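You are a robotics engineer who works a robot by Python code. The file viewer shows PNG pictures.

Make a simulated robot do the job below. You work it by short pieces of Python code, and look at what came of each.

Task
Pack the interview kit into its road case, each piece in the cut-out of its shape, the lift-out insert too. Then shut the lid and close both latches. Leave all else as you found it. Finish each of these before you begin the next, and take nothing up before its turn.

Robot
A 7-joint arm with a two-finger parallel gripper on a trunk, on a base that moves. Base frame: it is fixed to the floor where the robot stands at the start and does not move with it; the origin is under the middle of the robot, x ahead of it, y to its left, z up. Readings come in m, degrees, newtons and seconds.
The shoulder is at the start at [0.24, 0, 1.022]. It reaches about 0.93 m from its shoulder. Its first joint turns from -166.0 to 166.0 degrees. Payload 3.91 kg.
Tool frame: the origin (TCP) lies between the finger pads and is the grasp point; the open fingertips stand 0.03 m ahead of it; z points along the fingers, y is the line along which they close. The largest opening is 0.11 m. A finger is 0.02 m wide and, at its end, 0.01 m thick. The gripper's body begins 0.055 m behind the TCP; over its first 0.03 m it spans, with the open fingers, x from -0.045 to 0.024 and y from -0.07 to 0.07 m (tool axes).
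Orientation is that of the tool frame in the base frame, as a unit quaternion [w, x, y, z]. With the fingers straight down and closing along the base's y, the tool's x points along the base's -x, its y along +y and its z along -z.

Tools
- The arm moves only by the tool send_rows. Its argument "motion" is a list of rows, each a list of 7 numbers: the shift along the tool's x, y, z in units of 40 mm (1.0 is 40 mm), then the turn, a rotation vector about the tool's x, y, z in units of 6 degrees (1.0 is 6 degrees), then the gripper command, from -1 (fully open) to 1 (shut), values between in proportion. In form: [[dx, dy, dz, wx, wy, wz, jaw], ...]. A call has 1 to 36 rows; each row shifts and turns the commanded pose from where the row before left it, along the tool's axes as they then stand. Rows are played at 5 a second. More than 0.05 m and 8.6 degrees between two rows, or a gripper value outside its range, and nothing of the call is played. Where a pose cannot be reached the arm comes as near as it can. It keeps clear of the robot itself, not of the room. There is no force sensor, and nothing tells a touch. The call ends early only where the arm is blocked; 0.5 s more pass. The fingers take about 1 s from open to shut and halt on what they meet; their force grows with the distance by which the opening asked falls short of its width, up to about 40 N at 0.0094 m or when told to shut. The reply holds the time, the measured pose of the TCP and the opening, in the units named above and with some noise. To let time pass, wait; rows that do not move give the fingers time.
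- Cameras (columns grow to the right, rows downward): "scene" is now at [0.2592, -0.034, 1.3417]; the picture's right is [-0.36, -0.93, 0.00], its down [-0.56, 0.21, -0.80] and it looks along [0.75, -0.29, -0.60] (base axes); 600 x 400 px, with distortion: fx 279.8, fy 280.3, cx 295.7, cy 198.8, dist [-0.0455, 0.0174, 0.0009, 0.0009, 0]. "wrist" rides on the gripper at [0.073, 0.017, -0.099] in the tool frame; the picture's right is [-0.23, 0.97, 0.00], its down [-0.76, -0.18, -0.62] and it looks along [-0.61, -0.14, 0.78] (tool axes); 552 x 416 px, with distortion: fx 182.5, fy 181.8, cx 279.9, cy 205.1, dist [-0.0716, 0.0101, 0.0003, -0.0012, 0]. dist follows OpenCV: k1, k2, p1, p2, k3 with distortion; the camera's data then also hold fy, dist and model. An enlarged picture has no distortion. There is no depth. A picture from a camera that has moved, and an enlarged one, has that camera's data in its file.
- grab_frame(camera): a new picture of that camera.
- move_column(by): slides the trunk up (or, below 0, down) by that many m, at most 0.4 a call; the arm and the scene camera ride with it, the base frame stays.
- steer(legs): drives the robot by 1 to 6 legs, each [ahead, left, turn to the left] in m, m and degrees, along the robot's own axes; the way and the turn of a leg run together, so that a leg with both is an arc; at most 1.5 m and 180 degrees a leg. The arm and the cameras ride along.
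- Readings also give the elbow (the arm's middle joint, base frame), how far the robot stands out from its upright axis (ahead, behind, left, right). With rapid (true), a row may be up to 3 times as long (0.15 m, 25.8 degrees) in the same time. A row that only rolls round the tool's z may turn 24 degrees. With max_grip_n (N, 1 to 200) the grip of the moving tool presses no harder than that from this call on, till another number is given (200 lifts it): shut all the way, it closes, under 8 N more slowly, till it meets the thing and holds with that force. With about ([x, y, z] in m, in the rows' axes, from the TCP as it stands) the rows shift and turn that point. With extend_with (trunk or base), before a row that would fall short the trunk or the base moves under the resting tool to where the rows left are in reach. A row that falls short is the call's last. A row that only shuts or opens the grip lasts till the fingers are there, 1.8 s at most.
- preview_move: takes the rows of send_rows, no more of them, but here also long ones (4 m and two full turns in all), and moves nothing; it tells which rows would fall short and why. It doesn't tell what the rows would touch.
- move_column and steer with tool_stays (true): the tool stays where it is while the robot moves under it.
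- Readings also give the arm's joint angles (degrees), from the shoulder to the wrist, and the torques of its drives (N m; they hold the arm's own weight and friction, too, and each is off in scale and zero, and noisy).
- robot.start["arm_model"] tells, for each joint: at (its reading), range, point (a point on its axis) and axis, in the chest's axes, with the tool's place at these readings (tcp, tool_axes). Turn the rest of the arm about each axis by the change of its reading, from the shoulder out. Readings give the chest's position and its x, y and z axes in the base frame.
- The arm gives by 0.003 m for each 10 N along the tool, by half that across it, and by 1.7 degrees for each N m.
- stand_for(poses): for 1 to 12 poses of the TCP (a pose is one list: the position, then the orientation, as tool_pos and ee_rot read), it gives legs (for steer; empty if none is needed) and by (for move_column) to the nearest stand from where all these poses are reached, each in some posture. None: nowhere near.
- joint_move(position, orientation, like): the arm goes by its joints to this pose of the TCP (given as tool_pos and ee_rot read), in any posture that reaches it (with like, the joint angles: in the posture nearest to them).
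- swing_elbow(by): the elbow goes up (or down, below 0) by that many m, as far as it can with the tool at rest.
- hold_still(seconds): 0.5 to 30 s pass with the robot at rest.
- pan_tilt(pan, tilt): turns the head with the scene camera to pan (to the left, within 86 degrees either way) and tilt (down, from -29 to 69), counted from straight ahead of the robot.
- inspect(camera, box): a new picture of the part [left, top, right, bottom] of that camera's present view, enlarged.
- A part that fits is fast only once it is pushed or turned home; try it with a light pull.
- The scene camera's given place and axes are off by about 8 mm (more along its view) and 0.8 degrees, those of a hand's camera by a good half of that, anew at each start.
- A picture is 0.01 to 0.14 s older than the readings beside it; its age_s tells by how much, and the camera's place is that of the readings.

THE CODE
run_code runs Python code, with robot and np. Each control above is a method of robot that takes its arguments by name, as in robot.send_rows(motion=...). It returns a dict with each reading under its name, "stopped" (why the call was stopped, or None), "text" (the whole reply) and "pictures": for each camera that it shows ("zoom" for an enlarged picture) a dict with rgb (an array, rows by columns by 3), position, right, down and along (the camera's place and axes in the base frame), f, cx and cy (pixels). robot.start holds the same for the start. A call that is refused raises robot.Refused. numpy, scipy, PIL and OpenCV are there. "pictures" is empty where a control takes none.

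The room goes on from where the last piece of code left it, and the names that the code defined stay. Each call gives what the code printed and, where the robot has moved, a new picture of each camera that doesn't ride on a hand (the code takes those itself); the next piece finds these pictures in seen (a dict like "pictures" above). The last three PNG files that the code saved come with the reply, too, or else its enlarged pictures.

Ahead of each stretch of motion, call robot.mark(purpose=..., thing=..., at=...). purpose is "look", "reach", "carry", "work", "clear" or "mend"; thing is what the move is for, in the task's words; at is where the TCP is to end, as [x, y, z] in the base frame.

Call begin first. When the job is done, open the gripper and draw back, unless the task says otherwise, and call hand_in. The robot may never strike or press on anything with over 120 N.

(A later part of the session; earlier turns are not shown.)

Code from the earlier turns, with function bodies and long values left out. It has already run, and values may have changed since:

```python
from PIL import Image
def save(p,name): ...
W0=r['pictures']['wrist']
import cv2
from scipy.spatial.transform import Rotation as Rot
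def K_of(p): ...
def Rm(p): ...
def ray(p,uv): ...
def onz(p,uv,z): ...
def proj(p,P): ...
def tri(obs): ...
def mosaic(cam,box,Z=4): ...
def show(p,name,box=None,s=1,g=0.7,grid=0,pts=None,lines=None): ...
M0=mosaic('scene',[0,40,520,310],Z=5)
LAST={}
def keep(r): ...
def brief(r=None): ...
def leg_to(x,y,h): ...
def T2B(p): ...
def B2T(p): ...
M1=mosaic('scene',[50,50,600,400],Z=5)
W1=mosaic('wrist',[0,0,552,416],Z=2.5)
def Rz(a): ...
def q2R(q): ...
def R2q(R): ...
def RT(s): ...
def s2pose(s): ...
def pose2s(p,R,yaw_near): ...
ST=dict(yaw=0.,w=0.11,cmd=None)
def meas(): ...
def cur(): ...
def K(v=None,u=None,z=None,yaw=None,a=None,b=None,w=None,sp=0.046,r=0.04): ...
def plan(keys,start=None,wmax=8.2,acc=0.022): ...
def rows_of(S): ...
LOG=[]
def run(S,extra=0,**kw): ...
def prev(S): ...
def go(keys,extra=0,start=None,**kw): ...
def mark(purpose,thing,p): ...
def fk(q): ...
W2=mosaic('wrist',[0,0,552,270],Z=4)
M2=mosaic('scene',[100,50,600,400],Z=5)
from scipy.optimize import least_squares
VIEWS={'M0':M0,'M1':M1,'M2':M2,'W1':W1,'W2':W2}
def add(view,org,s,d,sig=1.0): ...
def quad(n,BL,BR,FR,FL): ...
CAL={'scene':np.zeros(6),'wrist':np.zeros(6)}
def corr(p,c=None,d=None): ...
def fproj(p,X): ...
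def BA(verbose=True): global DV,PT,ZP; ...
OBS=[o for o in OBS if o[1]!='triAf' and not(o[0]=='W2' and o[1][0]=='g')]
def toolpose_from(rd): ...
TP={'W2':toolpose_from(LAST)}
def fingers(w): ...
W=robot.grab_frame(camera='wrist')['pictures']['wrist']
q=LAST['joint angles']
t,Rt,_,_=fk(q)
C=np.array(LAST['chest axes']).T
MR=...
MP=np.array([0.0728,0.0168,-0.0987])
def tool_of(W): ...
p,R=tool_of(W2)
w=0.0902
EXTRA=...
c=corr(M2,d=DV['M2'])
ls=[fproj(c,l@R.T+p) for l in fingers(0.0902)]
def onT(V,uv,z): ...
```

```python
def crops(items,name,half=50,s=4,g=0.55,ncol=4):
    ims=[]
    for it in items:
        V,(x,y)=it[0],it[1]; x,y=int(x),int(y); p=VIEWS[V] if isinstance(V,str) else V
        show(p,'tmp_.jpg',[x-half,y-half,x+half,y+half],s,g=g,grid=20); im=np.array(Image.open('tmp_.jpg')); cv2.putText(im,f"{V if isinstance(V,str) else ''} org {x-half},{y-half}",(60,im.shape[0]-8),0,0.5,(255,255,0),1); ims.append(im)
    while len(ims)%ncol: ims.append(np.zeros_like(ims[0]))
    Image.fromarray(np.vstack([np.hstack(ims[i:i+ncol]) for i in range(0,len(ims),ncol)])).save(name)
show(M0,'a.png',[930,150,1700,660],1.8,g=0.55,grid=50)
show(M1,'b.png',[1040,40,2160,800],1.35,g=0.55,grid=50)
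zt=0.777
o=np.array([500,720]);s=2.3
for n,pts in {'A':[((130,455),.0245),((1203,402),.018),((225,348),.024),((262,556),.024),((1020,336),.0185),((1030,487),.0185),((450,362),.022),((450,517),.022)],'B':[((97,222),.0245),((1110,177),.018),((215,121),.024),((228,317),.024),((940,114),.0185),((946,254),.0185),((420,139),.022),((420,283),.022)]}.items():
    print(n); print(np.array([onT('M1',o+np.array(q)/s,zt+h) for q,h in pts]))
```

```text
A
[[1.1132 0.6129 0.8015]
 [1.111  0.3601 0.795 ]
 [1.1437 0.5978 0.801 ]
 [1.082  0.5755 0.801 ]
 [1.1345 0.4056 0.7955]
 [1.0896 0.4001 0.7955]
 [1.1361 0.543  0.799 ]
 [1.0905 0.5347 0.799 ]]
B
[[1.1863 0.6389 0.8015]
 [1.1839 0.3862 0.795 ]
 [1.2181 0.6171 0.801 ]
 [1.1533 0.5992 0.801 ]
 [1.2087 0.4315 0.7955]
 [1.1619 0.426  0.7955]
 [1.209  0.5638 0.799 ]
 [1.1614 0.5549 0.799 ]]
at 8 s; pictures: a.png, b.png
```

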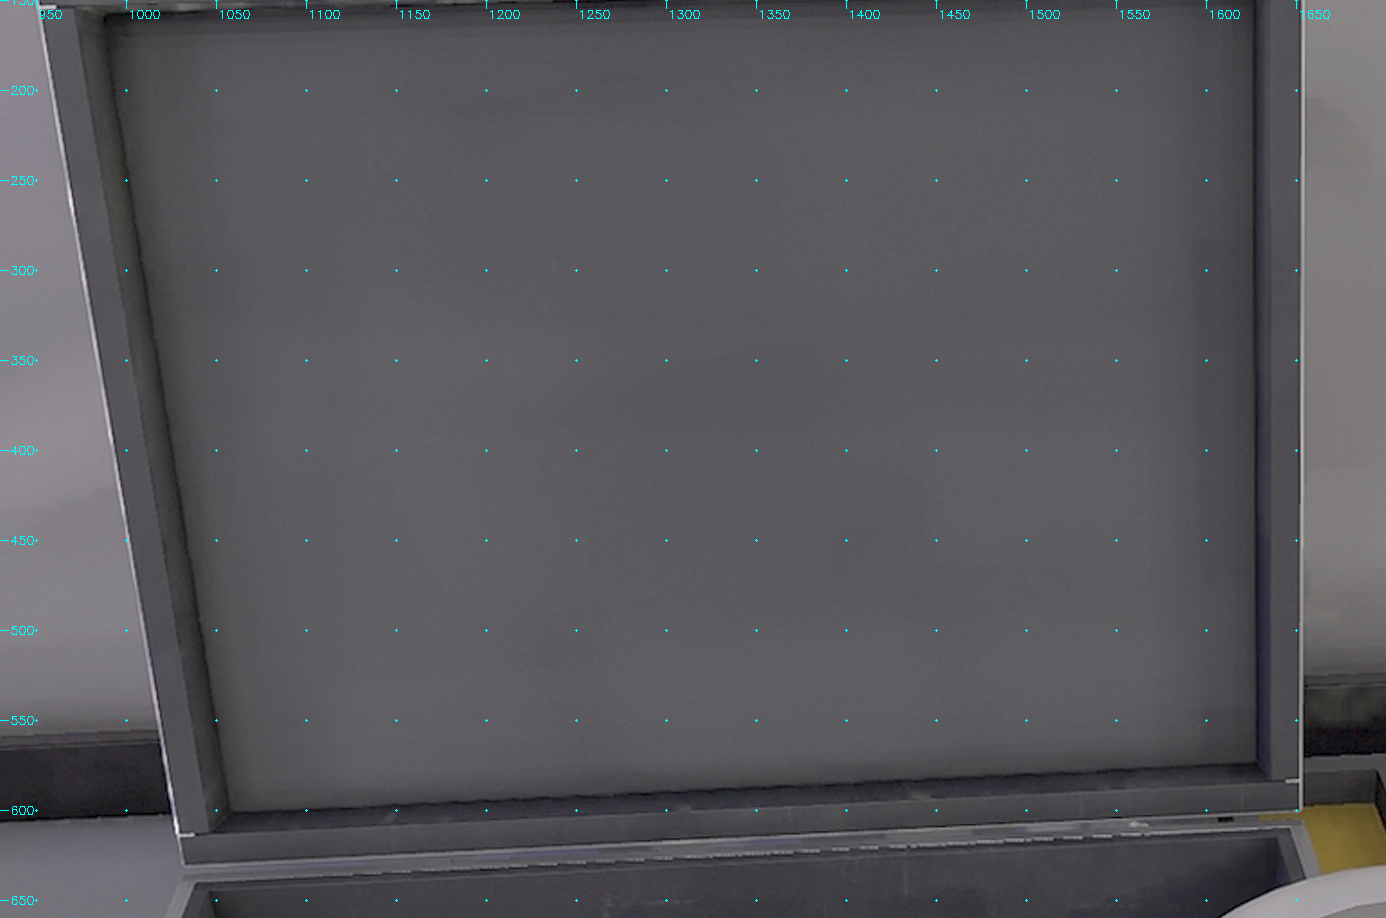

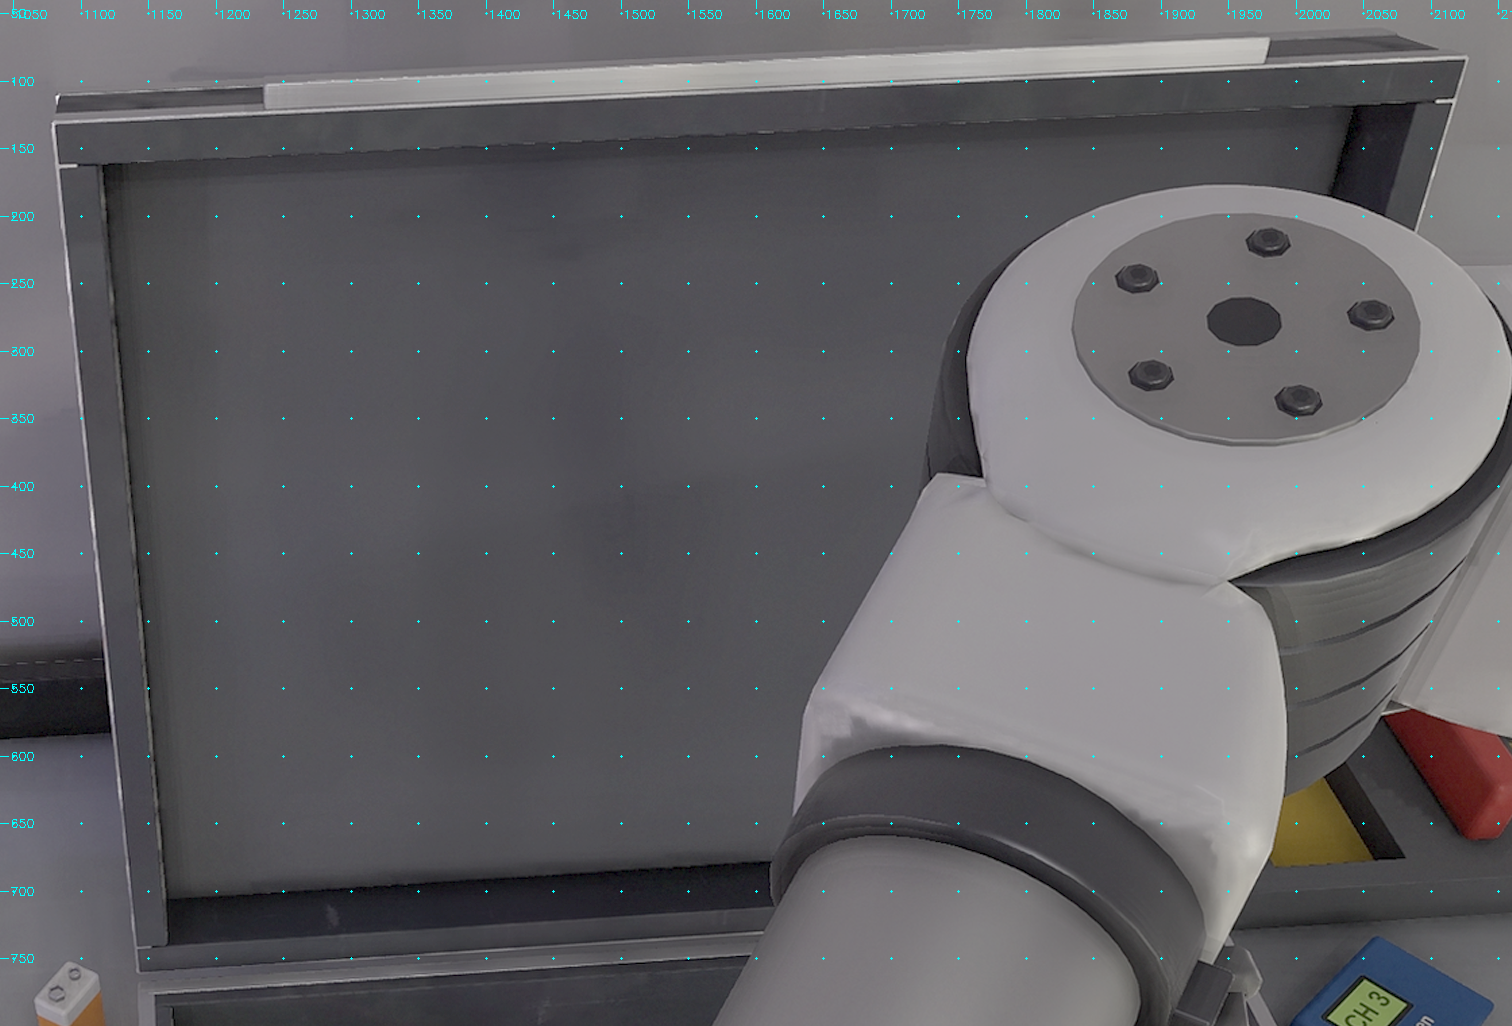

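```python
def cv(V): return corr(VIEWS[V],d=DV.get(V)) if isinstance(V,str) else corr(V)
def triT(*obs):
    X,e=tri([(cv(V),q) for V,q in obs]); return B2T(X),np.round(np.abs(e).max(),1)
a=lambda x,y:('M0',np.array([930,150])+np.array([x,y])/1.8); b=lambda x,y:('M1',np.array([1040,40])+np.array([x,y])/1.35)
print('lid BL outer',triT(a(184,865),b(139,972)))
print('lid BL joint',triT(a(178,835),b(136,947)))
print('lid BL inner',triT(a(211,832),b(167,945)))
print('lid BL deep',triT(a(231,812),b(167,899)))
print('lid TL joint',triT(a(37,6),b(58,166)))
print('lid BR joint',triT(a(1302,781),('W2',np.array([700,520])+np.array([89,991])/2)))
print('lid BR outer',triT(a(1301,810),('W2',np.array([700,520])+np.array([116,947])/2)))
show(M0,'a.png',[900,60,1700,220],1.9,g=0.55,grid=50)
# orange patch through the hinge gap
for z in (0.777,0.80,0.82): print(z,onT('W2',(906,1026),z),onT('M2',(1483,722),z))
show(M2,'b.png',[1300,650,1600,800],5,g=0.55,grid=50)
```

```text
lid BL outer (array([1.1264, 0.286 , 0.8847]), np.float64(0.1))
lid BL joint (array([1.1294, 0.2863, 0.8958]), np.float64(0.3))
lid BL inner (array([1.129 , 0.2742, 0.8964]), np.float64(0.2))
lid BL deep (array([1.1599, 0.2738, 0.8889]), np.float64(0.1))
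lid TL joint (array([1.1946, 0.2858, 1.1676]), np.float64(0.0))
lid BR joint (array([ 1.1314, -0.1378,  0.8938]), np.float64(0.1))
lid BR outer (array([ 1.1267, -0.1371,  0.8839]), np.float64(0.2))
0.777 [ 1.2552 -0.1053  0.777 ] [ 1.216  -0.0855  0.777 ]
0.8 [ 1.2269 -0.0984  0.8   ] [ 1.1962 -0.0736  0.8   ]
0.82 [ 1.2022 -0.0923  0.82  ] [ 1.179  -0.0633  0.82  ]
at 8 s; pictures: a.png, b.png
```

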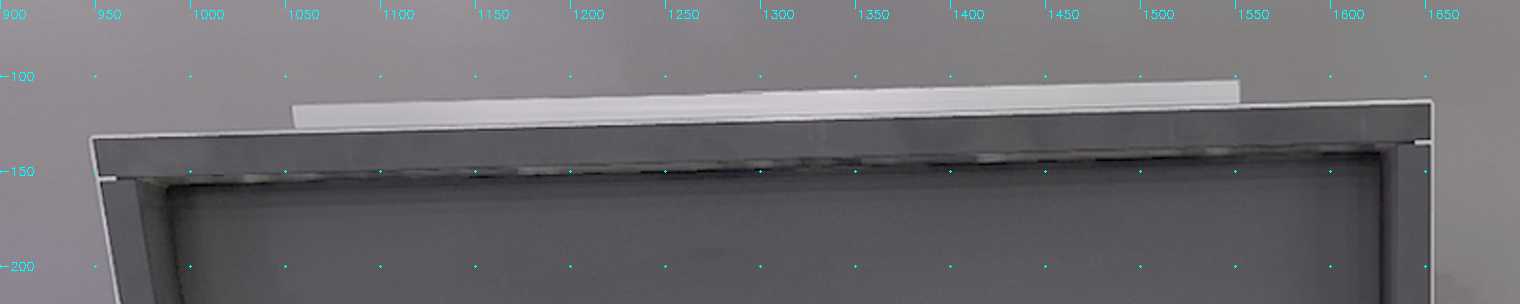

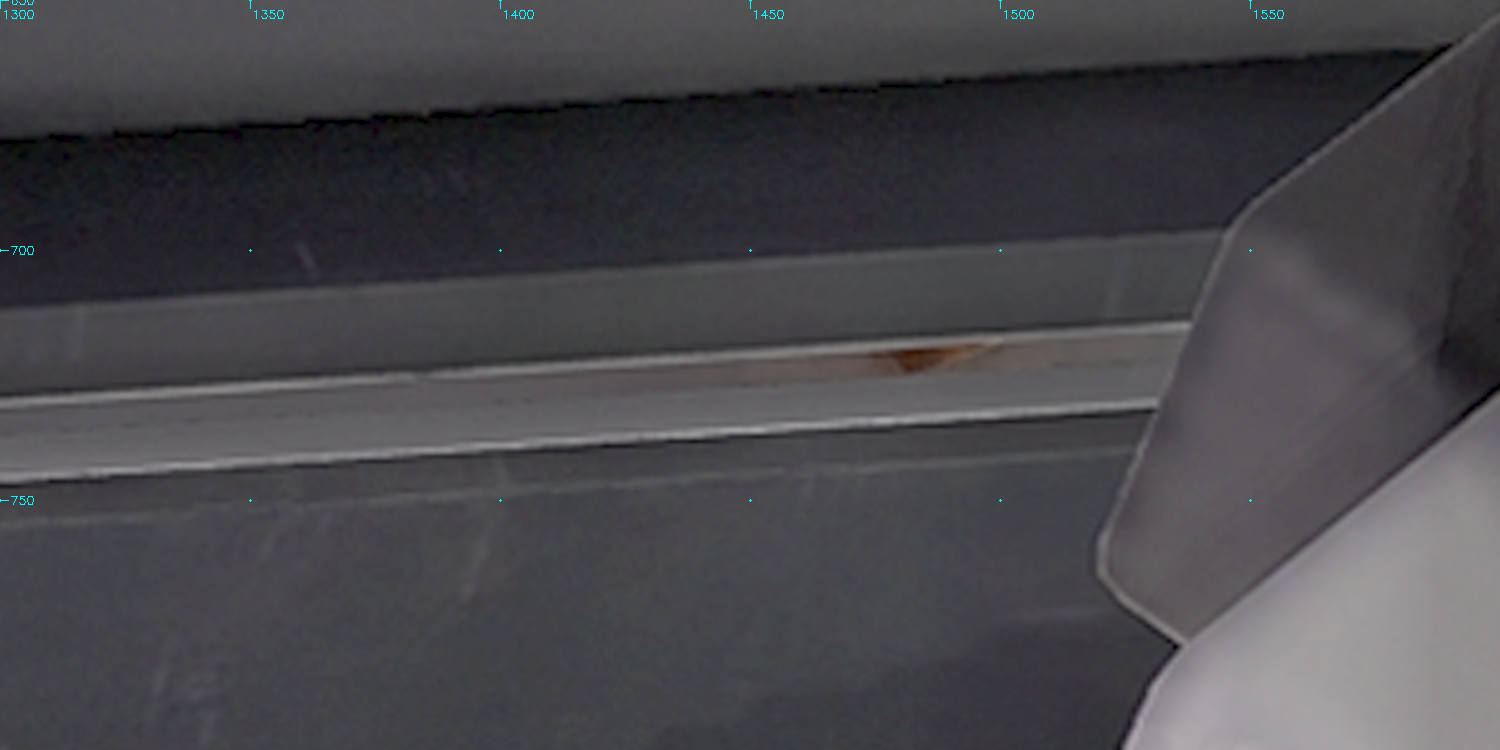

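```python
ZT=0.777
def meas_both():
    m1=pose2s(LAST['tool_pos'],q2R(LAST['ee_rot']),ST['yaw'])
    W=robot.grab_frame(camera='wrist')['pictures']['wrist']; m2=pose2s(*tool_of(W),ST['yaw']); return m1,m2
def meas():
    m1,m2=meas_both(); ST['d']=m1-m2; return m2
mark('reach','handheld microphone',[1.1125,0.495,0.8215])
go([K(1.09,0.48,0.97,85,0,0,0.058,r=0.08),K(1.1125,0.495,0.875,89.5,w=0.058)])
print(ST['d'])
W3=mosaic('wrist',[0,0,552,280],Z=3); VIEWS['W3']=W3; show(W3,'a.png',None,0.8,g=0.6,grid=100)
M3=mosaic('scene',[230,50,600,400],Z=5); VIEWS['M3']=M3; show(M3,'b.png',[0,400,1900,1700],0.8,g=0.6,grid=100)
```

```text
t 11.8 rows 15 at [ 1.1093  0.4959  0.8765 89.7979 -0.0326  0.0436] err mm [-3.2  0.9  1.5] deg [ 0.3  -0.03  0.04] width 0.0581 
  q [-74.1, 86.6, 95.0, 97.4, 93.9, 85.5, 66.8] elbow [0.767  0.607  1.1089] tau [-0.19, 18.23, -9.6, 2.39, -0.05, 0.04, -0.04]
[-0.0003  0.0004 -0.0003 -0.0938 -0.0583  0.0261]
at 12 s; pictures: scene, a.png, b.png
```

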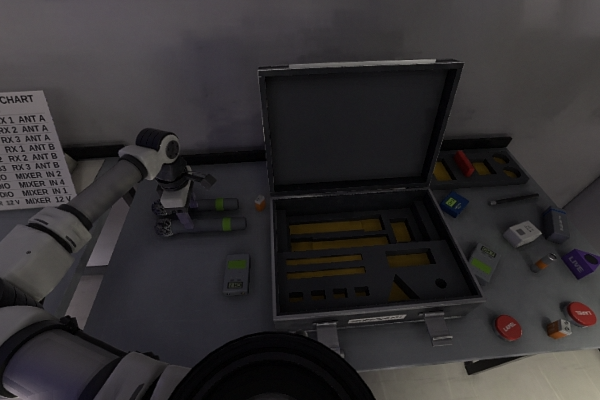

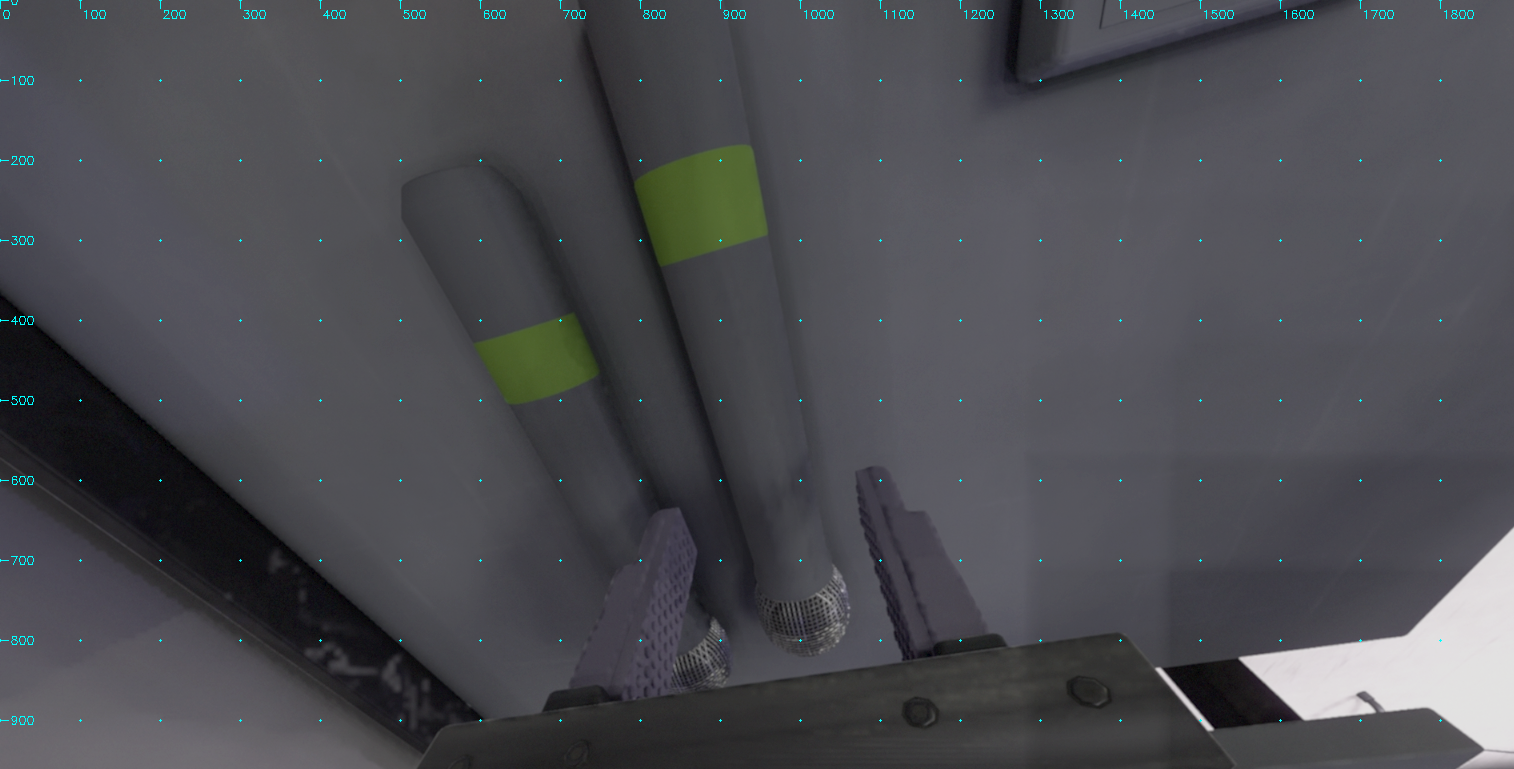

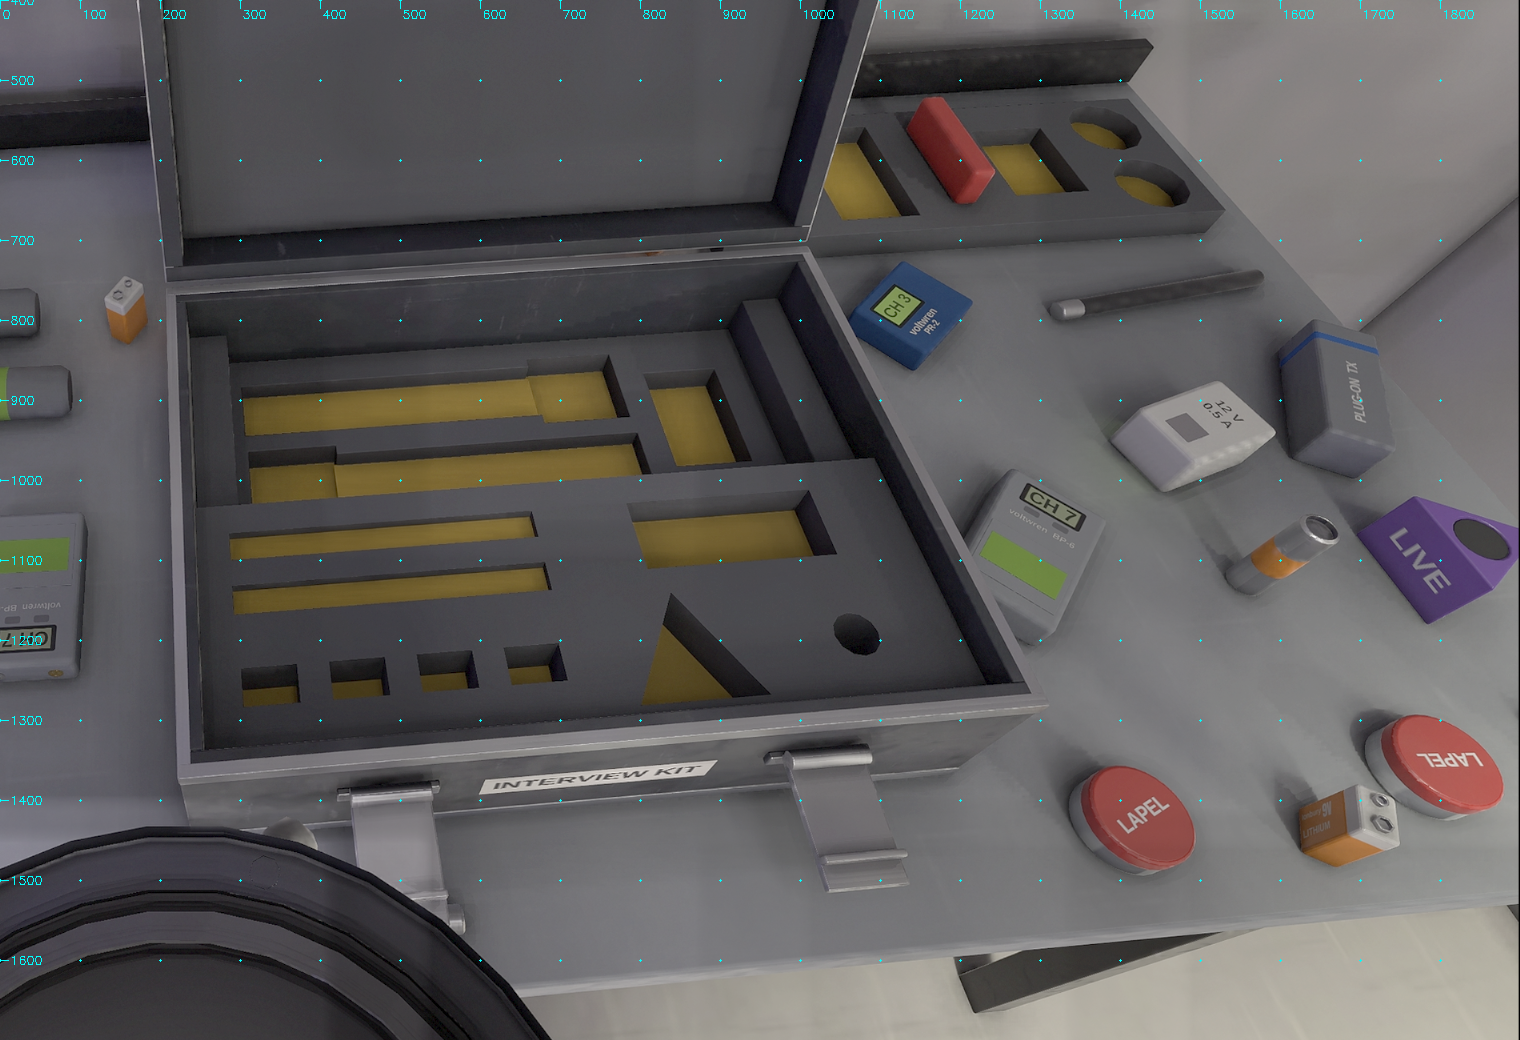

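```python
def PJ(V,P): return fproj(cv(V),T2B(np.array(P,float)))
def rayT(V,uv):
    p=cv(V); return B2T(p['position']),B2T(ray(p,uv)[0])
def line_dist(V,uv,A,B):
    o,d=rayT(V,uv); n=np.cross(d,B-A); n/=np.linalg.norm(n); return abs((o-A)@n)
def pt_dist(V,uv,A):
    o,d=rayT(V,uv); return np.linalg.norm(np.cross(A-o,d))
m1=lambda x,y:('M1',np.array([500,720])+np.array([x,y])/2.3); w3=lambda x,y:('W3',np.array([x,y])/0.8)
for n,ob,u0,v0 in(('A',[m1(1020,336),m1(1030,487),m1(935,340),m1(942,490),m1(500,360),m1(500,515),w3(635,181),w3(661,265),w3(752,149),w3(768,235),w3(720,445),w3(800,420)],0.36,1.112),
            ('B',[m1(940,114),m1(946,254),m1(420,139),m1(420,283),w3(474,343),w3(510,403),w3(575,313),w3(599,375),w3(404,220),w3(560,490)],0.386,1.185)):
    def res(x):
        A=np.array([x[0],u0,x[2]]);B=np.array([x[1],u0+0.25,x[2]+0.007]); return [(line_dist(V,q,A,B)-x[3])*1000 for V,q in ob]
    s=least_squares(res,[v0,v0,0.795,0.018]); print(n,s.x,s.fun.round(2))
# head spheres
for n,ob,c0 in(('A',[m1(130,455),m1(160,385),m1(240,348),m1(262,556),m1(170,530),w3(755,600),w3(850,606),w3(806,656),w3(770,640)],(1.113,.588,.801)),('B',[m1(97,222),m1(130,155),m1(215,121),m1(228,317),m1(140,293),w3(730,660),w3(715,688)],(1.186,.613,.801))):
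    s=least_squares(lambda x:[(pt_dist(V,q,x[:3])-x[3])*1000 for V,q in ob],[*c0,0.024]); print(n,s.x,s.fun.round(2))
print(onT('W3',np.array([445,170])/.8,0.795+0.014))
show(M3,'a.png',[700,800,1100,1050],3.5,g=0.55,grid=50)
```

```text
A [1.1108 1.1121 0.7953 0.0179] [ 0.22  0.37  0.27 -0.01  0.61  0.45 -0.05  0.02 -0.03  0.01 -1.04 -0.8 ]
B [1.1846 1.1847 0.7944 0.0179] [ 0.24 -0.12  0.28  0.4   0.1  -0.25  0.43 -0.71 -0.28 -0.09]
A [1.1119 0.5845 0.802  0.0252] [ 0.14 -0.29 -0.96  0.12 -0.5   0.58 -0.06  1.08 -0.12]
B [1.186  0.6113 0.8    0.0248] [ 0.67 -0.4   0.01  0.33 -0.59 -0.23  0.22]
[1.177  0.3885 0.809 ]
at 12 s; pictures: a.png
```

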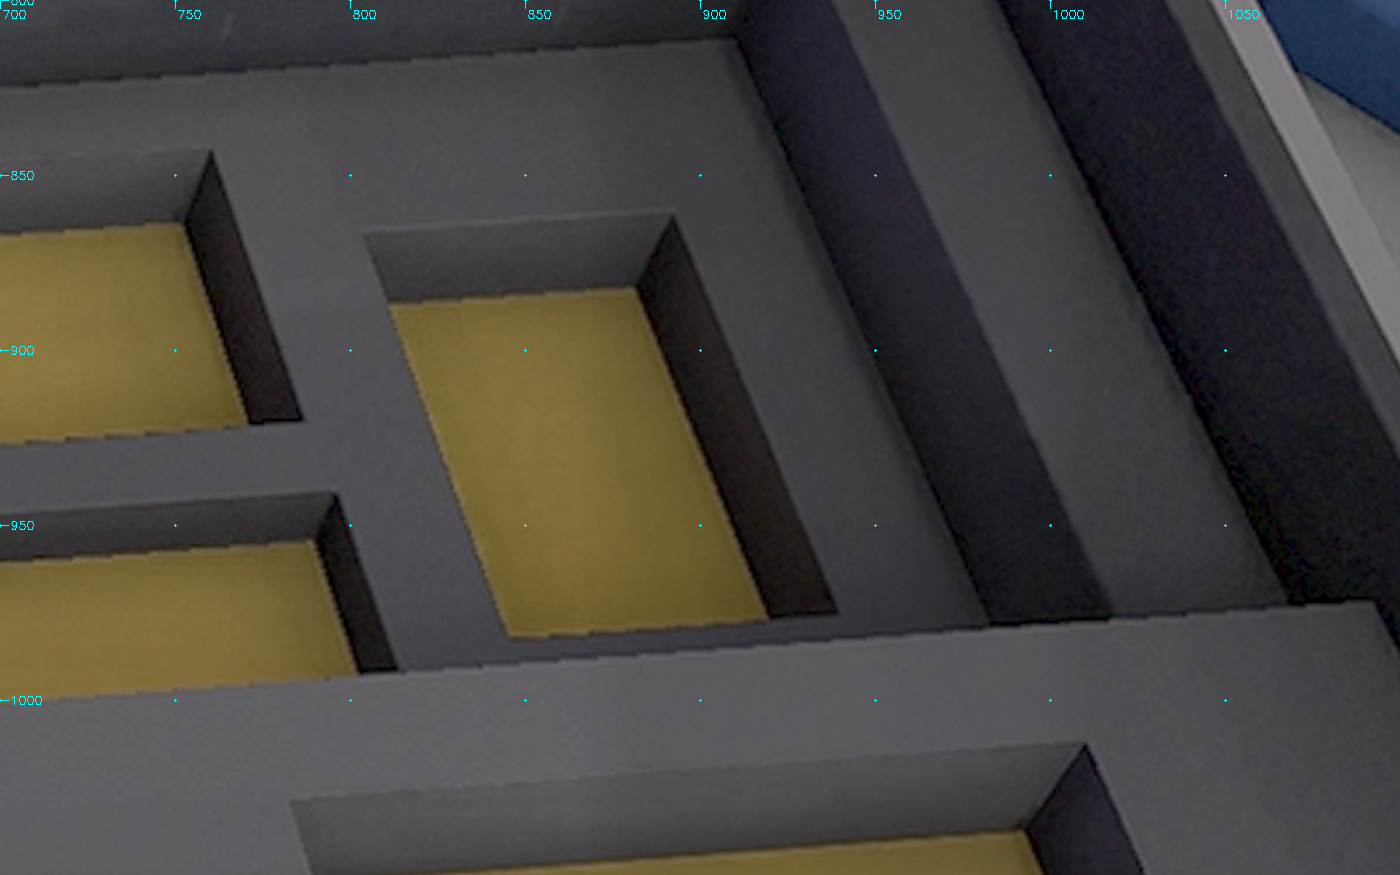

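```python
def cur():
    return ST['cmd'].copy()
def run(S,extra=0,k=0.5,**kw):
    rows=rows_of(S)
    rows+= [[0,0,0,0,0,0,rows[-1][6]]]*extra
    nch=int(np.ceil(len(rows)/36)); sz=int(np.ceil(len(rows)/nch)); bad=False
    for i in range(0,len(rows),sz):
        r=keep(robot.send_rows(motion=rows[i:i+sz],**kw))
        j=min(i+sz,len(S)-1); ST['yaw']=S[j][3];ST['w']=S[j][6];ST['cmd']=S[j].copy()
        if r['stopped']: print('STOPPED',r['stopped']); bad=True; break
    m=meas(); ST['m']=m; LOG.append((S[-1].copy(),m,dict(LAST)))
    ST['cmd'][:6]+=(1 if bad else k)*(m-ST['cmd'][:6])
    print('t',r['time'],'rows',len(rows),'at',m,'err mm',np.round((m[:3]-S[-1][:3])*1000,1),'deg',np.round(m[3:]-S[-1][3:6],2),'width',r['width'],'\n  q',r['joint angles'],'elbow',B2T(r['elbow']).round(3),'tau',r['joint torques'])
    if bad: raise RuntimeError('stopped')
    return r
def grip(w,**kw):
    r=keep(robot.send_rows(motion=[[0,0,0,0,0,0,float(np.clip(1-2*w/0.11,-1,1))]],**kw)); ST['w']=w;ST['cmd'][6]=w
    ST['m']=meas(); print('grip: t',r['time'],'width',r['width'],'at',ST['m'],r['stopped'] or ''); return r['width']
ST['cmd']=np.array([1.1095,0.4955,0.8769,89.75,0.04,0.09,0.058])
mark('reach','handheld microphone',[1.1115,0.495,0.8228])
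go([K(1.1115,0.4943,0.845,89.7,1.7,0,sp=0.03,r=0.01),K(z=0.8228,sp=0.02)])
w=grip(0); G=ST['m'].copy()
W4=mosaic('wrist',[130,0,450,280],Z=3); show(W4,'a.png',None,1,g=0.6,grid=100)
if abs(w-0.035)<0.003:
    mark('carry','handheld microphone',[1.0139,0.1238,0.843])
    go([K(1.108,None,0.885,r=0.03),K(1.02,0.46,0.955,89.8,0,r=0.05),K(1.0139,0.1238,0.955,r=0.05),K(z=0.875,sp=0.03)])
    W5=mosaic('wrist',[0,0,552,280],Z=3); show(W5,'b.png',None,0.8,g=0.6,grid=100)
    M5=mosaic('scene',[250,170,450,320],Z=5); show(M5,'c.png',None,1.3,g=0.6,grid=100)
```

```text
t 12.9 rows 3 at [ 1.1118  0.4924  0.8227 89.8789  1.7576 -0.0794] err mm [ 0.3 -1.9 -0.1] deg [ 0.18  0.06 -0.08] width 0.0581 
  q [-72.7, 83.5, 100.0, 96.2, 99.3, 81.4, 65.5] elbow [0.776 0.599 1.09 ] tau [0.47, 18.07, -9.65, 2.81, -0.08, 0.01, -0.03]
grip: t 13.8 width 0.0354 at [ 1.1114  0.4907  0.8226 89.918   1.7892 -0.1291] 
t 17.4 rows 15 at [ 1.0119  0.1243  0.8766 89.865  -0.0672  0.3417] err mm [-2.   0.5  1.6] deg [ 0.07 -0.07  0.38] width 0.0354 
  q [-39.9, 89.0, 97.8, 122.5, 94.9, 83.9, 7.5] elbow [0.936 0.479 1.122] tau [0.04, 15.27, -9.55, 2.45, -0.21, 0.04, 0.02]
at 17 s; pictures: scene, a.png, b.png, c.png
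```

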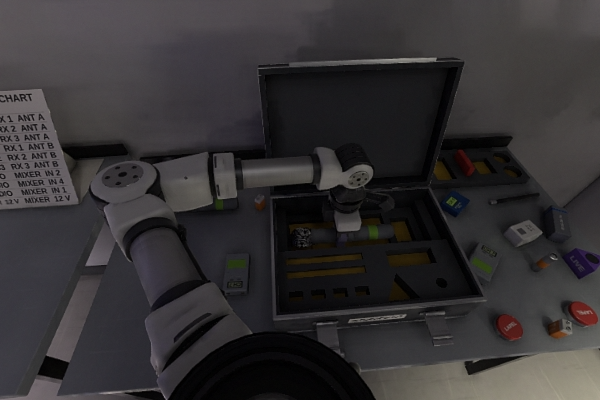

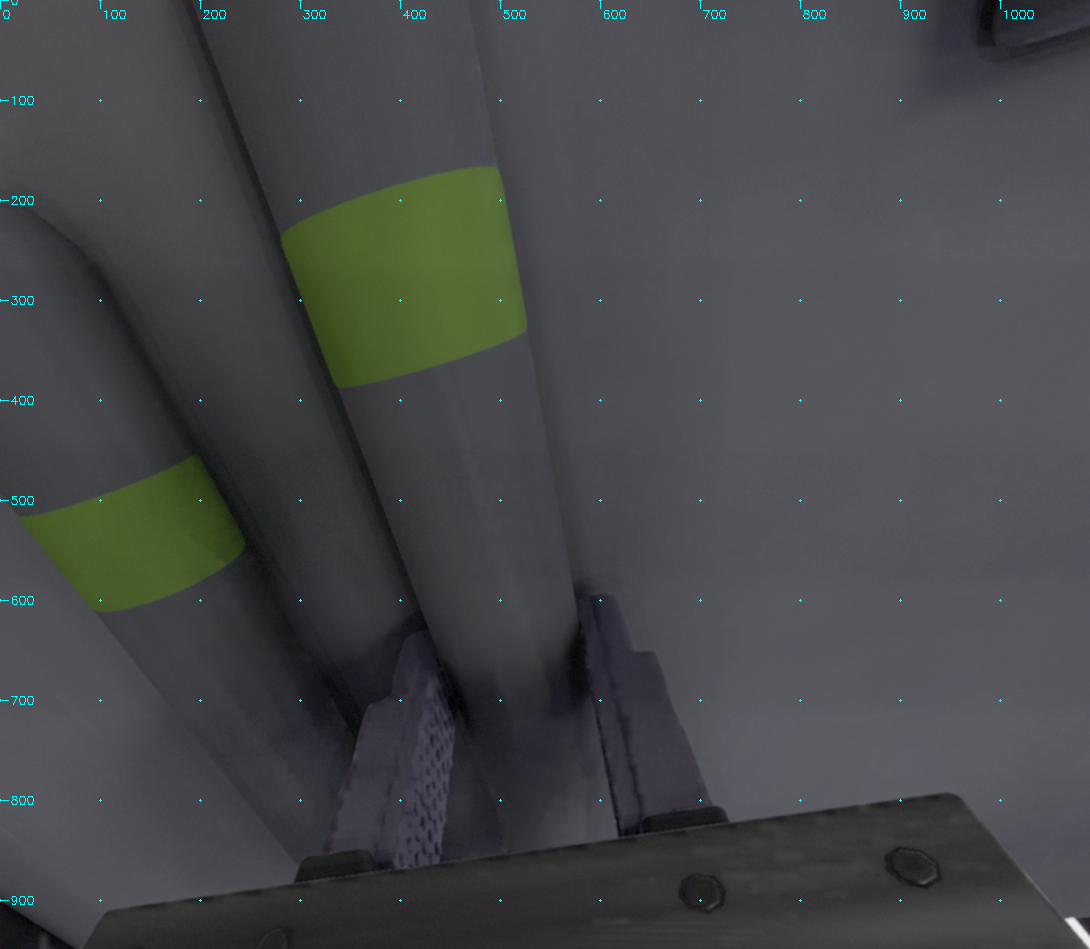

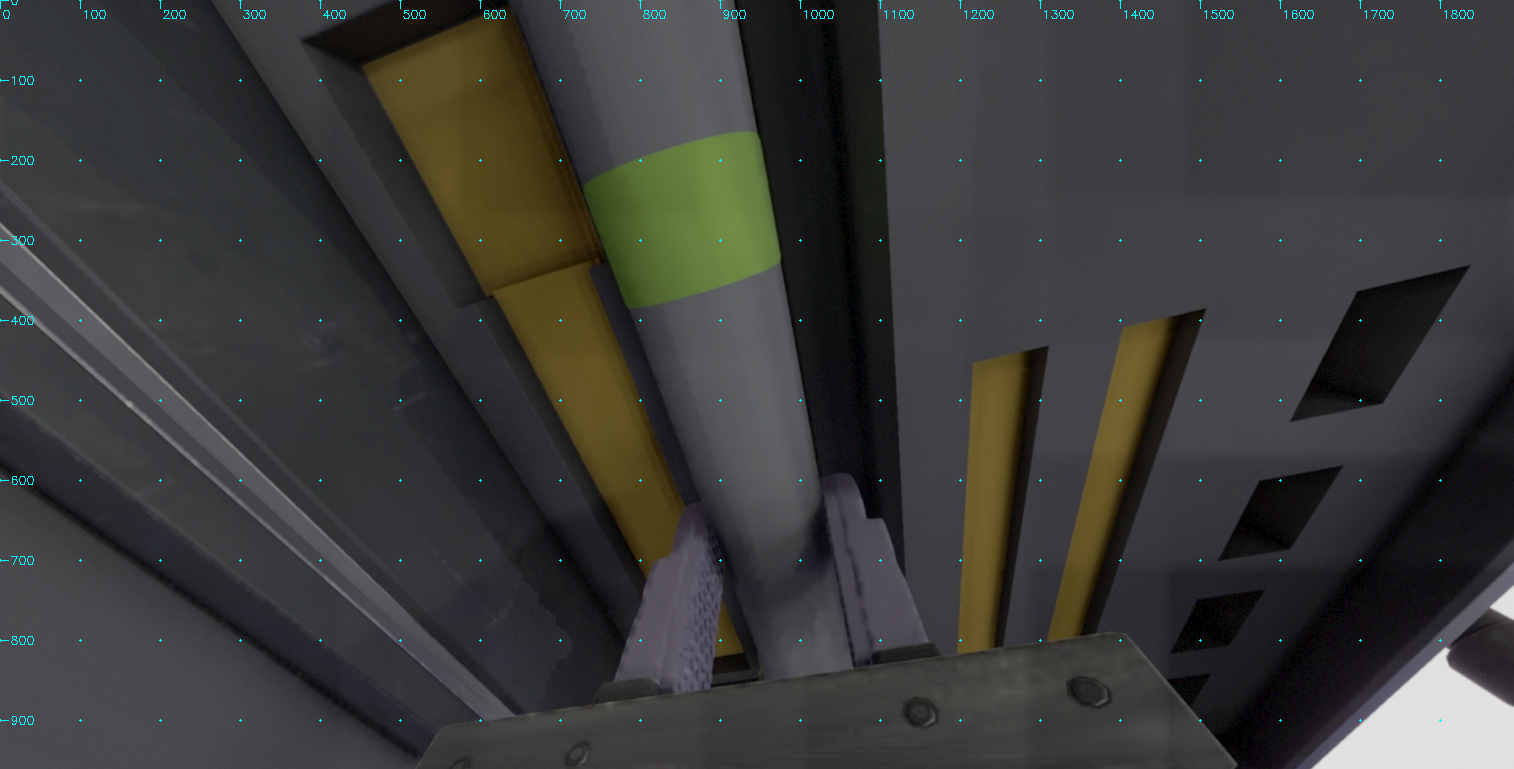

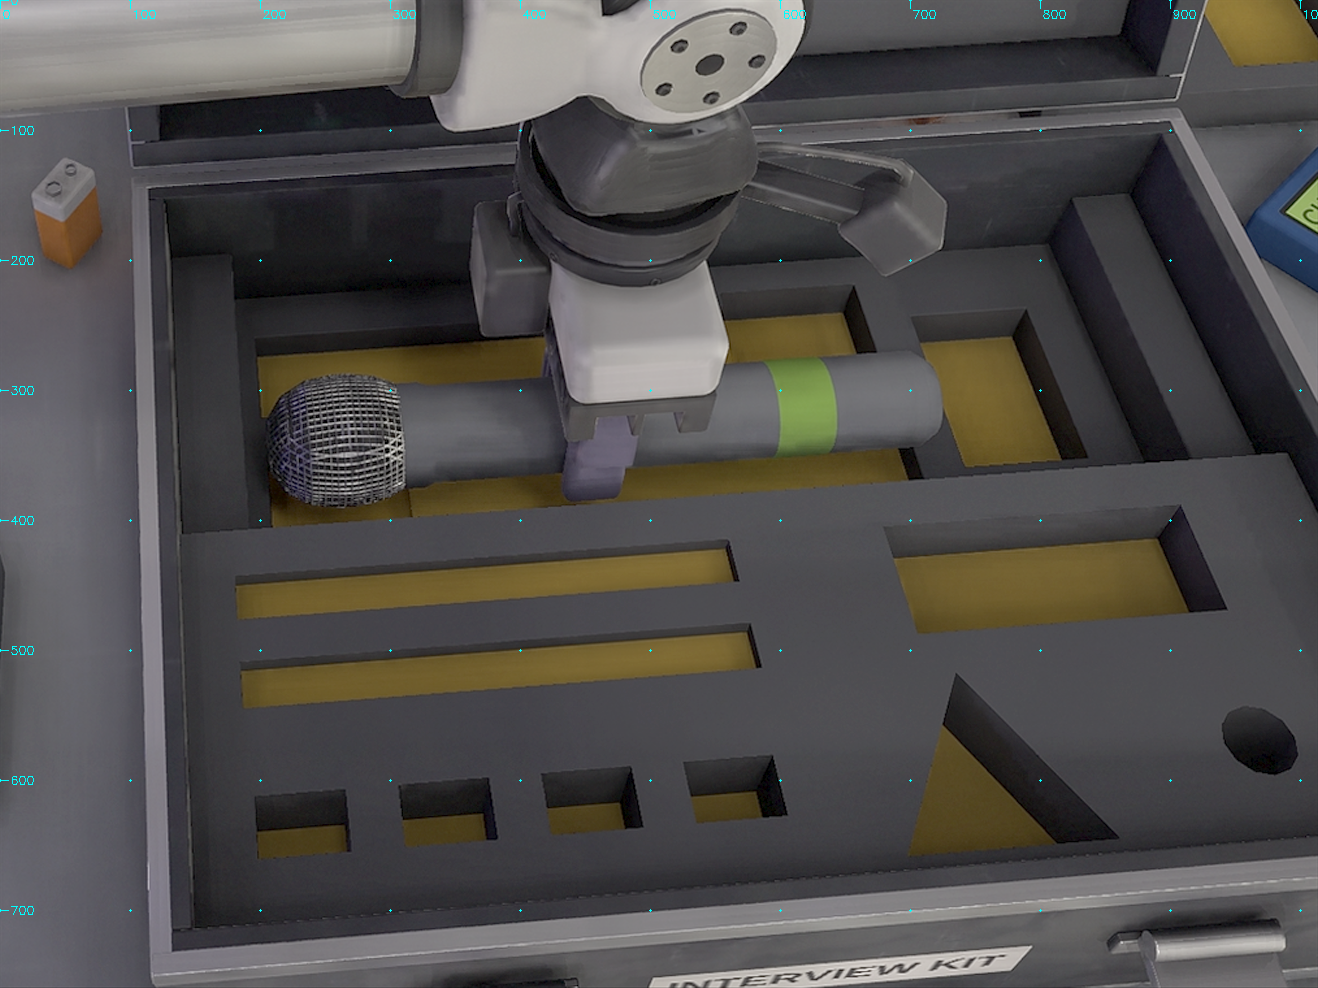

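```python
VIEWS['W5']=W5;VIEWS['M5']=M5
add('W5',(0,0),0.8,{'L_mBhBR':(301,40),'L_mBhBL':(455,308),'L_mBnF':(590,269),'F_ant1BR':(974,362),'F_ant1FR':(1049,345),'F_ant2BR':(1123,327),'F_ant2FR':(1207,308),
 **quad('F_bat4',(1290,422),(1357,291),(1471,264),(1384,403)),**quad('F_bat3',(1218,561),(1260,481),(1344,465),(1291,548)),**quad('F_bat2',(1170,654),(1199,601),(1264,589),(1228,644))},1.5)
add('M5',(0,0),1.3,{**quad('F_bat1',(254,797),(346,789),(351,851),(258,858)),**quad('F_bat4',(683,763),(773,755),(788,815),(696,823)),'F_plugBR':(1181,505),'F_plugFR':(1228,609),'F_plugFL':(917,633),'F_triA':(957,673),'F_ant1BL':(235,577),'F_ant1FR':(740,581),'L_mBhBR':(854,286),'L_mBBL':(255,339),'R_BL':(148,188),'R_FL':(173,951),'R_BR':(1170,121)})
add('M3',(700,800),3.5,{**quad('L_psu',(363,233),(674,210),(839,614),(509,638)),'L_mBhBR':(212,150),'L_mBhFR':(304,421),'L_mABR':(335,492),'F_plugBL':(289,800),'F_plugBR':(1086,742),'F_stepR':(1373,600)})
import inspect
def BA(verbose=True,sw=0.0012,sr=0.1):
    global PT,DV,ZP
    vn=[v for v in VIEWS if any(o[0]==v for o in OBS)]; names=sorted({o[1] for o in OBS}); cnt={n:sum(o[1]==n for o in OBS) for n in names}
    names=[n for n in names if cnt[n]>1 or n[:2] in('F_','L_','R_','T_')]
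    planes=['F_','L_','R_','T_'];z0=[0.861,0.812,0.881,0.777]
    X0=[]
    for n in names:
        ob=[(corr(VIEWS[o[0]]),o[2]) for o in OBS if o[1]==n]
        X0.append(onz(*ob[0],z0[planes.index(n[:2])]) if n[:2] in planes else tri(ob)[0])
    byv={v:[(names.index(o[1]),o[2],o[3]) for o in OBS if o[0]==v and o[1] in names] for v in vn}
    byv={v:(np.array([a[0] for a in l],int),np.array([a[1] for a in l]).reshape(-1,2),np.array([a[2] for a in l])) for v,l in byv.items()}
    pl=np.array([planes.index(n[:2]) if n[:2] in planes else -1 for n in names])
    nv=len(vn); sv=np.array([[sw]*3+[sr]*3 if VIEWS[v]['cam']=='wrist' else [.0005]*3+[.05]*3 for v in vn])
    def un(x): return x[:6],x[6:12],x[12:16],x[16:16+6*nv].reshape(nv,6),x[16+6*nv:].reshape(-1,3)
    def res(x,det=False):
        cs,cw,zp,dv,X=un(x); out=[cs/[.006,.006,.010,.6,.6,.6],cw/[.0035,.0035,.006,.35,.35,.35],(dv/sv).ravel(),(X[pl>=0,2]-zp[pl[pl>=0]])/0.0001];D={}
        for i,v in enumerate(vn):
            p=corr(VIEWS[v],cs if VIEWS[v]['cam']=='scene' else cw,dv[i]); idx,uv,sg=byv[v]
            e=fproj(p,X[idx])-uv; D[v]=e; out.append((e/sg[:,None]/0.7).ravel())
        for (vv,P,q,s) in EXTRA: out.append((fproj(corr(VIEWS[vv],cw),P)-q)/s)
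        return D if det else np.concatenate(out)
    x0=np.r_[CAL['scene'],CAL['wrist'],z0,np.zeros(6*nv),np.ravel(X0)]
    sol=least_squares(res,x0,loss='soft_l1',f_scale=2,x_scale='jac')
    cs,cw,zp,dv,X=un(sol.x); CAL['scene'],CAL['wrist']=cs,cw; PT={n:B2T(X[i]) for i,n in enumerate(names)};DV=dict(zip(vn,dv));ZP=zp
    sd=np.sqrt(np.diag(np.linalg.inv(sol.jac.T@sol.jac)))
    if verbose:
        print('scene',cs,'\n  sd',sd[:6],'\nwrist',cw,'\n  sd',sd[6:12],'\nplanes',zp,sd[12:16])
        for v,e in res(sol.x,True).items():
            if len(e): 
                m=np.linalg.norm(e,axis=1); print(v,'rms',np.sqrt((m**2).mean()).round(2),[(names[byv[v][0][j]],m[j].round(1)) for j in np.where(m>2)[0]],dv[vn.index(v)])
BA()
for n in('L_mABR','L_mAhBL','L_mAhBR','L_mBBL','L_mBFL','L_mBhBR','L_mBhFR','L_psuBL','L_psuBR','L_psuFR','L_psuFL','F_bat1BL','mABRf'): print(n,PT[n])
def toolT(V):
    W=VIEWS[V] if isinstance(V,str) else V
    c=cv(V); Rc=Rm(c)@Rot.from_rotvec(CAL['wrist'][3:],degrees=True).as_matrix().T
    pc=c['position']-Rc@CAL['wrist'][:3]; R=Rc@MR.T; return pose2s(pc-R@MP,R,ST['yaw'])
print('tool by picture',toolT('W5'),'by cam reading',ST['m'],'by reading',ST['m']+ST['d'])
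m5=lambda x,y:('M5',np.array([x,y])/1.3); w5=lambda x,y:('W5',np.array([x,y])/0.8)
ob=[m5(765,361),m5(779,456),m5(820,358),m5(830,453),m5(450,382),m5(450,481),w5(583,186),w5(626,306),w5(759,138),w5(780,263),w5(700,490),w5(815,450),w5(515,0),w5(734,0)]
def res(x):
    A=np.array([x[0],0,x[2]]);B=np.array([x[1],0.24,x[3]]); return [(line_dist(V,q,A,B)-0.018)*1000 for V,q in ob]
s=least_squares(res,[1.013,1.013,0.852,0.852]); print(s.x,s.fun.round(2))
print('tip',onT('M5',m5(267,442)[1],0.853),'tail',onT('M5',m5(941,400)[1],0.853+0.01))
print('ring M1',onT('M1',m1(929,410)[1],0.813),onT('M1',m1(1019,408)[1],0.813),'ring M5',onT('M5',m5(780,410)[1],0.870),onT('M5',m5(836,407)[1],0.870))
```

```text
scene [ 0.0103  0.0006  0.0054  0.328  -0.578   0.2164] 
  sd [0.0012 0.0013 0.0014 0.0855 0.0887 0.0776] 
wrist [-0.0008 -0.0059 -0.0007 -0.3031 -0.4594 -0.0954] 
  sd [0.0003 0.0003 0.0005 0.092  0.0899 0.0923] 
planes [0.8628 0.8133 0.8828 0.7776] [0.0009 0.001  0.0009 0.0017]
M0 rms 0.44 [] [ 0.0001 -0.      0.0001  0.0093 -0.0151 -0.0007]
M1 rms 0.51 [] [ 0.0001  0.      0.     -0.0092  0.012  -0.0092]
M2 rms 0.53 [] [-0.      0.     -0.0001  0.0035 -0.0077  0.0026]
W1 rms 0.56 [] [ 0.0004 -0.0004  0.0001 -0.0405  0.0068 -0.0554]
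W2 rms 0.61 [] [ 0.0003  0.0002 -0.0012 -0.0202  0.0638  0.0491]
M3 rms 0.39 [] [ 0.      0.     -0.     -0.0123  0.0026 -0.0021]
W5 rms 1.04 [('F_bat2BR', np.float64(2.0))] [-0.0008 -0.0005  0.0006  0.0474 -0.109   0.0203]
M5 rms 0.38 [] [-0.0001 -0.      0.      0.0109  0.0045  0.011 ]
L_mABR [ 1.0318 -0.012   0.8133]
L_mAhBL [1.0389 0.2416 0.8133]
L_mAhBR [1.0389 0.1849 0.8133]
L_mBBL [1.0905 0.2425 0.8133]
L_mBFL [1.052  0.2426 0.8133]
L_mBhBR [ 1.0957 -0.011   0.8133]
L_mBhFR [ 1.0448 -0.0107  0.8133]
L_psuBL [ 1.078  -0.03    0.8133]
L_psuBR [ 1.0775 -0.0791  0.8133]
L_psuFR [ 1.0048 -0.0787  0.8133]
L_psuFL [ 1.005  -0.0296  0.8133]
F_bat1BL [0.8775 0.2553 0.8628]
mABRf [ 1.0314 -0.0113  0.8016]
tool by picture [ 1.0129  0.1239  0.8758 89.781  -0.1299  0.2823] by cam reading [ 1.0119  0.1243  0.8766 89.865  -0.0672  0.3417] by reading [ 1.0126  0.1238  0.8758 89.7733 -0.2942  0.3698]
[1.0125 1.012  0.8533 0.8563] [-0.03 -0.53 -0.31 -0.31  0.12  0.07 -0.12  0.36  0.02 -0.34 -0.73 -0.14 -0.46  0.02]
tip [1.015  0.2419 0.853 ] tail [ 1.0052 -0.0069  0.863 ]
ring M1 [1.1016 0.4219 0.813 ] [1.1003 0.4008 0.813 ] ring M5 [1.0016 0.0556 0.87  ] [1.0011 0.0351 0.87  ]
at 17 s; pictures: none, as the robot has not moved
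```

```python
def meas():
    m1,m2=meas_both(); ST['d']=m1-m2; return (m1+m2)/2
print(ST['cmd'])
mark('carry','handheld microphone',[1.0131,0.1203,0.8445])
go([K(1.0131,0.1203,0.862,89.8,0,0,sp=0.012,r=0.005),K(z=0.8445,sp=0.008)])
M6=mosaic('scene',[275,200,420,270],Z=6); show(M6,'c.png',None,1.6,g=0.6,grid=100)
W6=mosaic('wrist',[130,0,450,280],Z=3); show(W6,'a.png',None,1,g=0.6,grid=100)
```

```text
[ 1.0129  0.124   0.8758 89.8325 -0.0336  0.151   0.    ]
t 18.6 rows 4 at [ 1.0113  0.122   0.845  89.9478  0.0935 -0.0101] err mm [-1.8  1.7  0.5] deg [ 0.15  0.09 -0.01] width 0.0354 
  q [-38.9, 87.0, 101.5, 121.4, 98.6, 81.8, 6.9] elbow [0.937 0.47  1.105] tau [0.71, 14.47, -8.02, 2.76, -0.06, -0.26, 0.12]
at 19 s; pictures: scene, c.png, a.png
```

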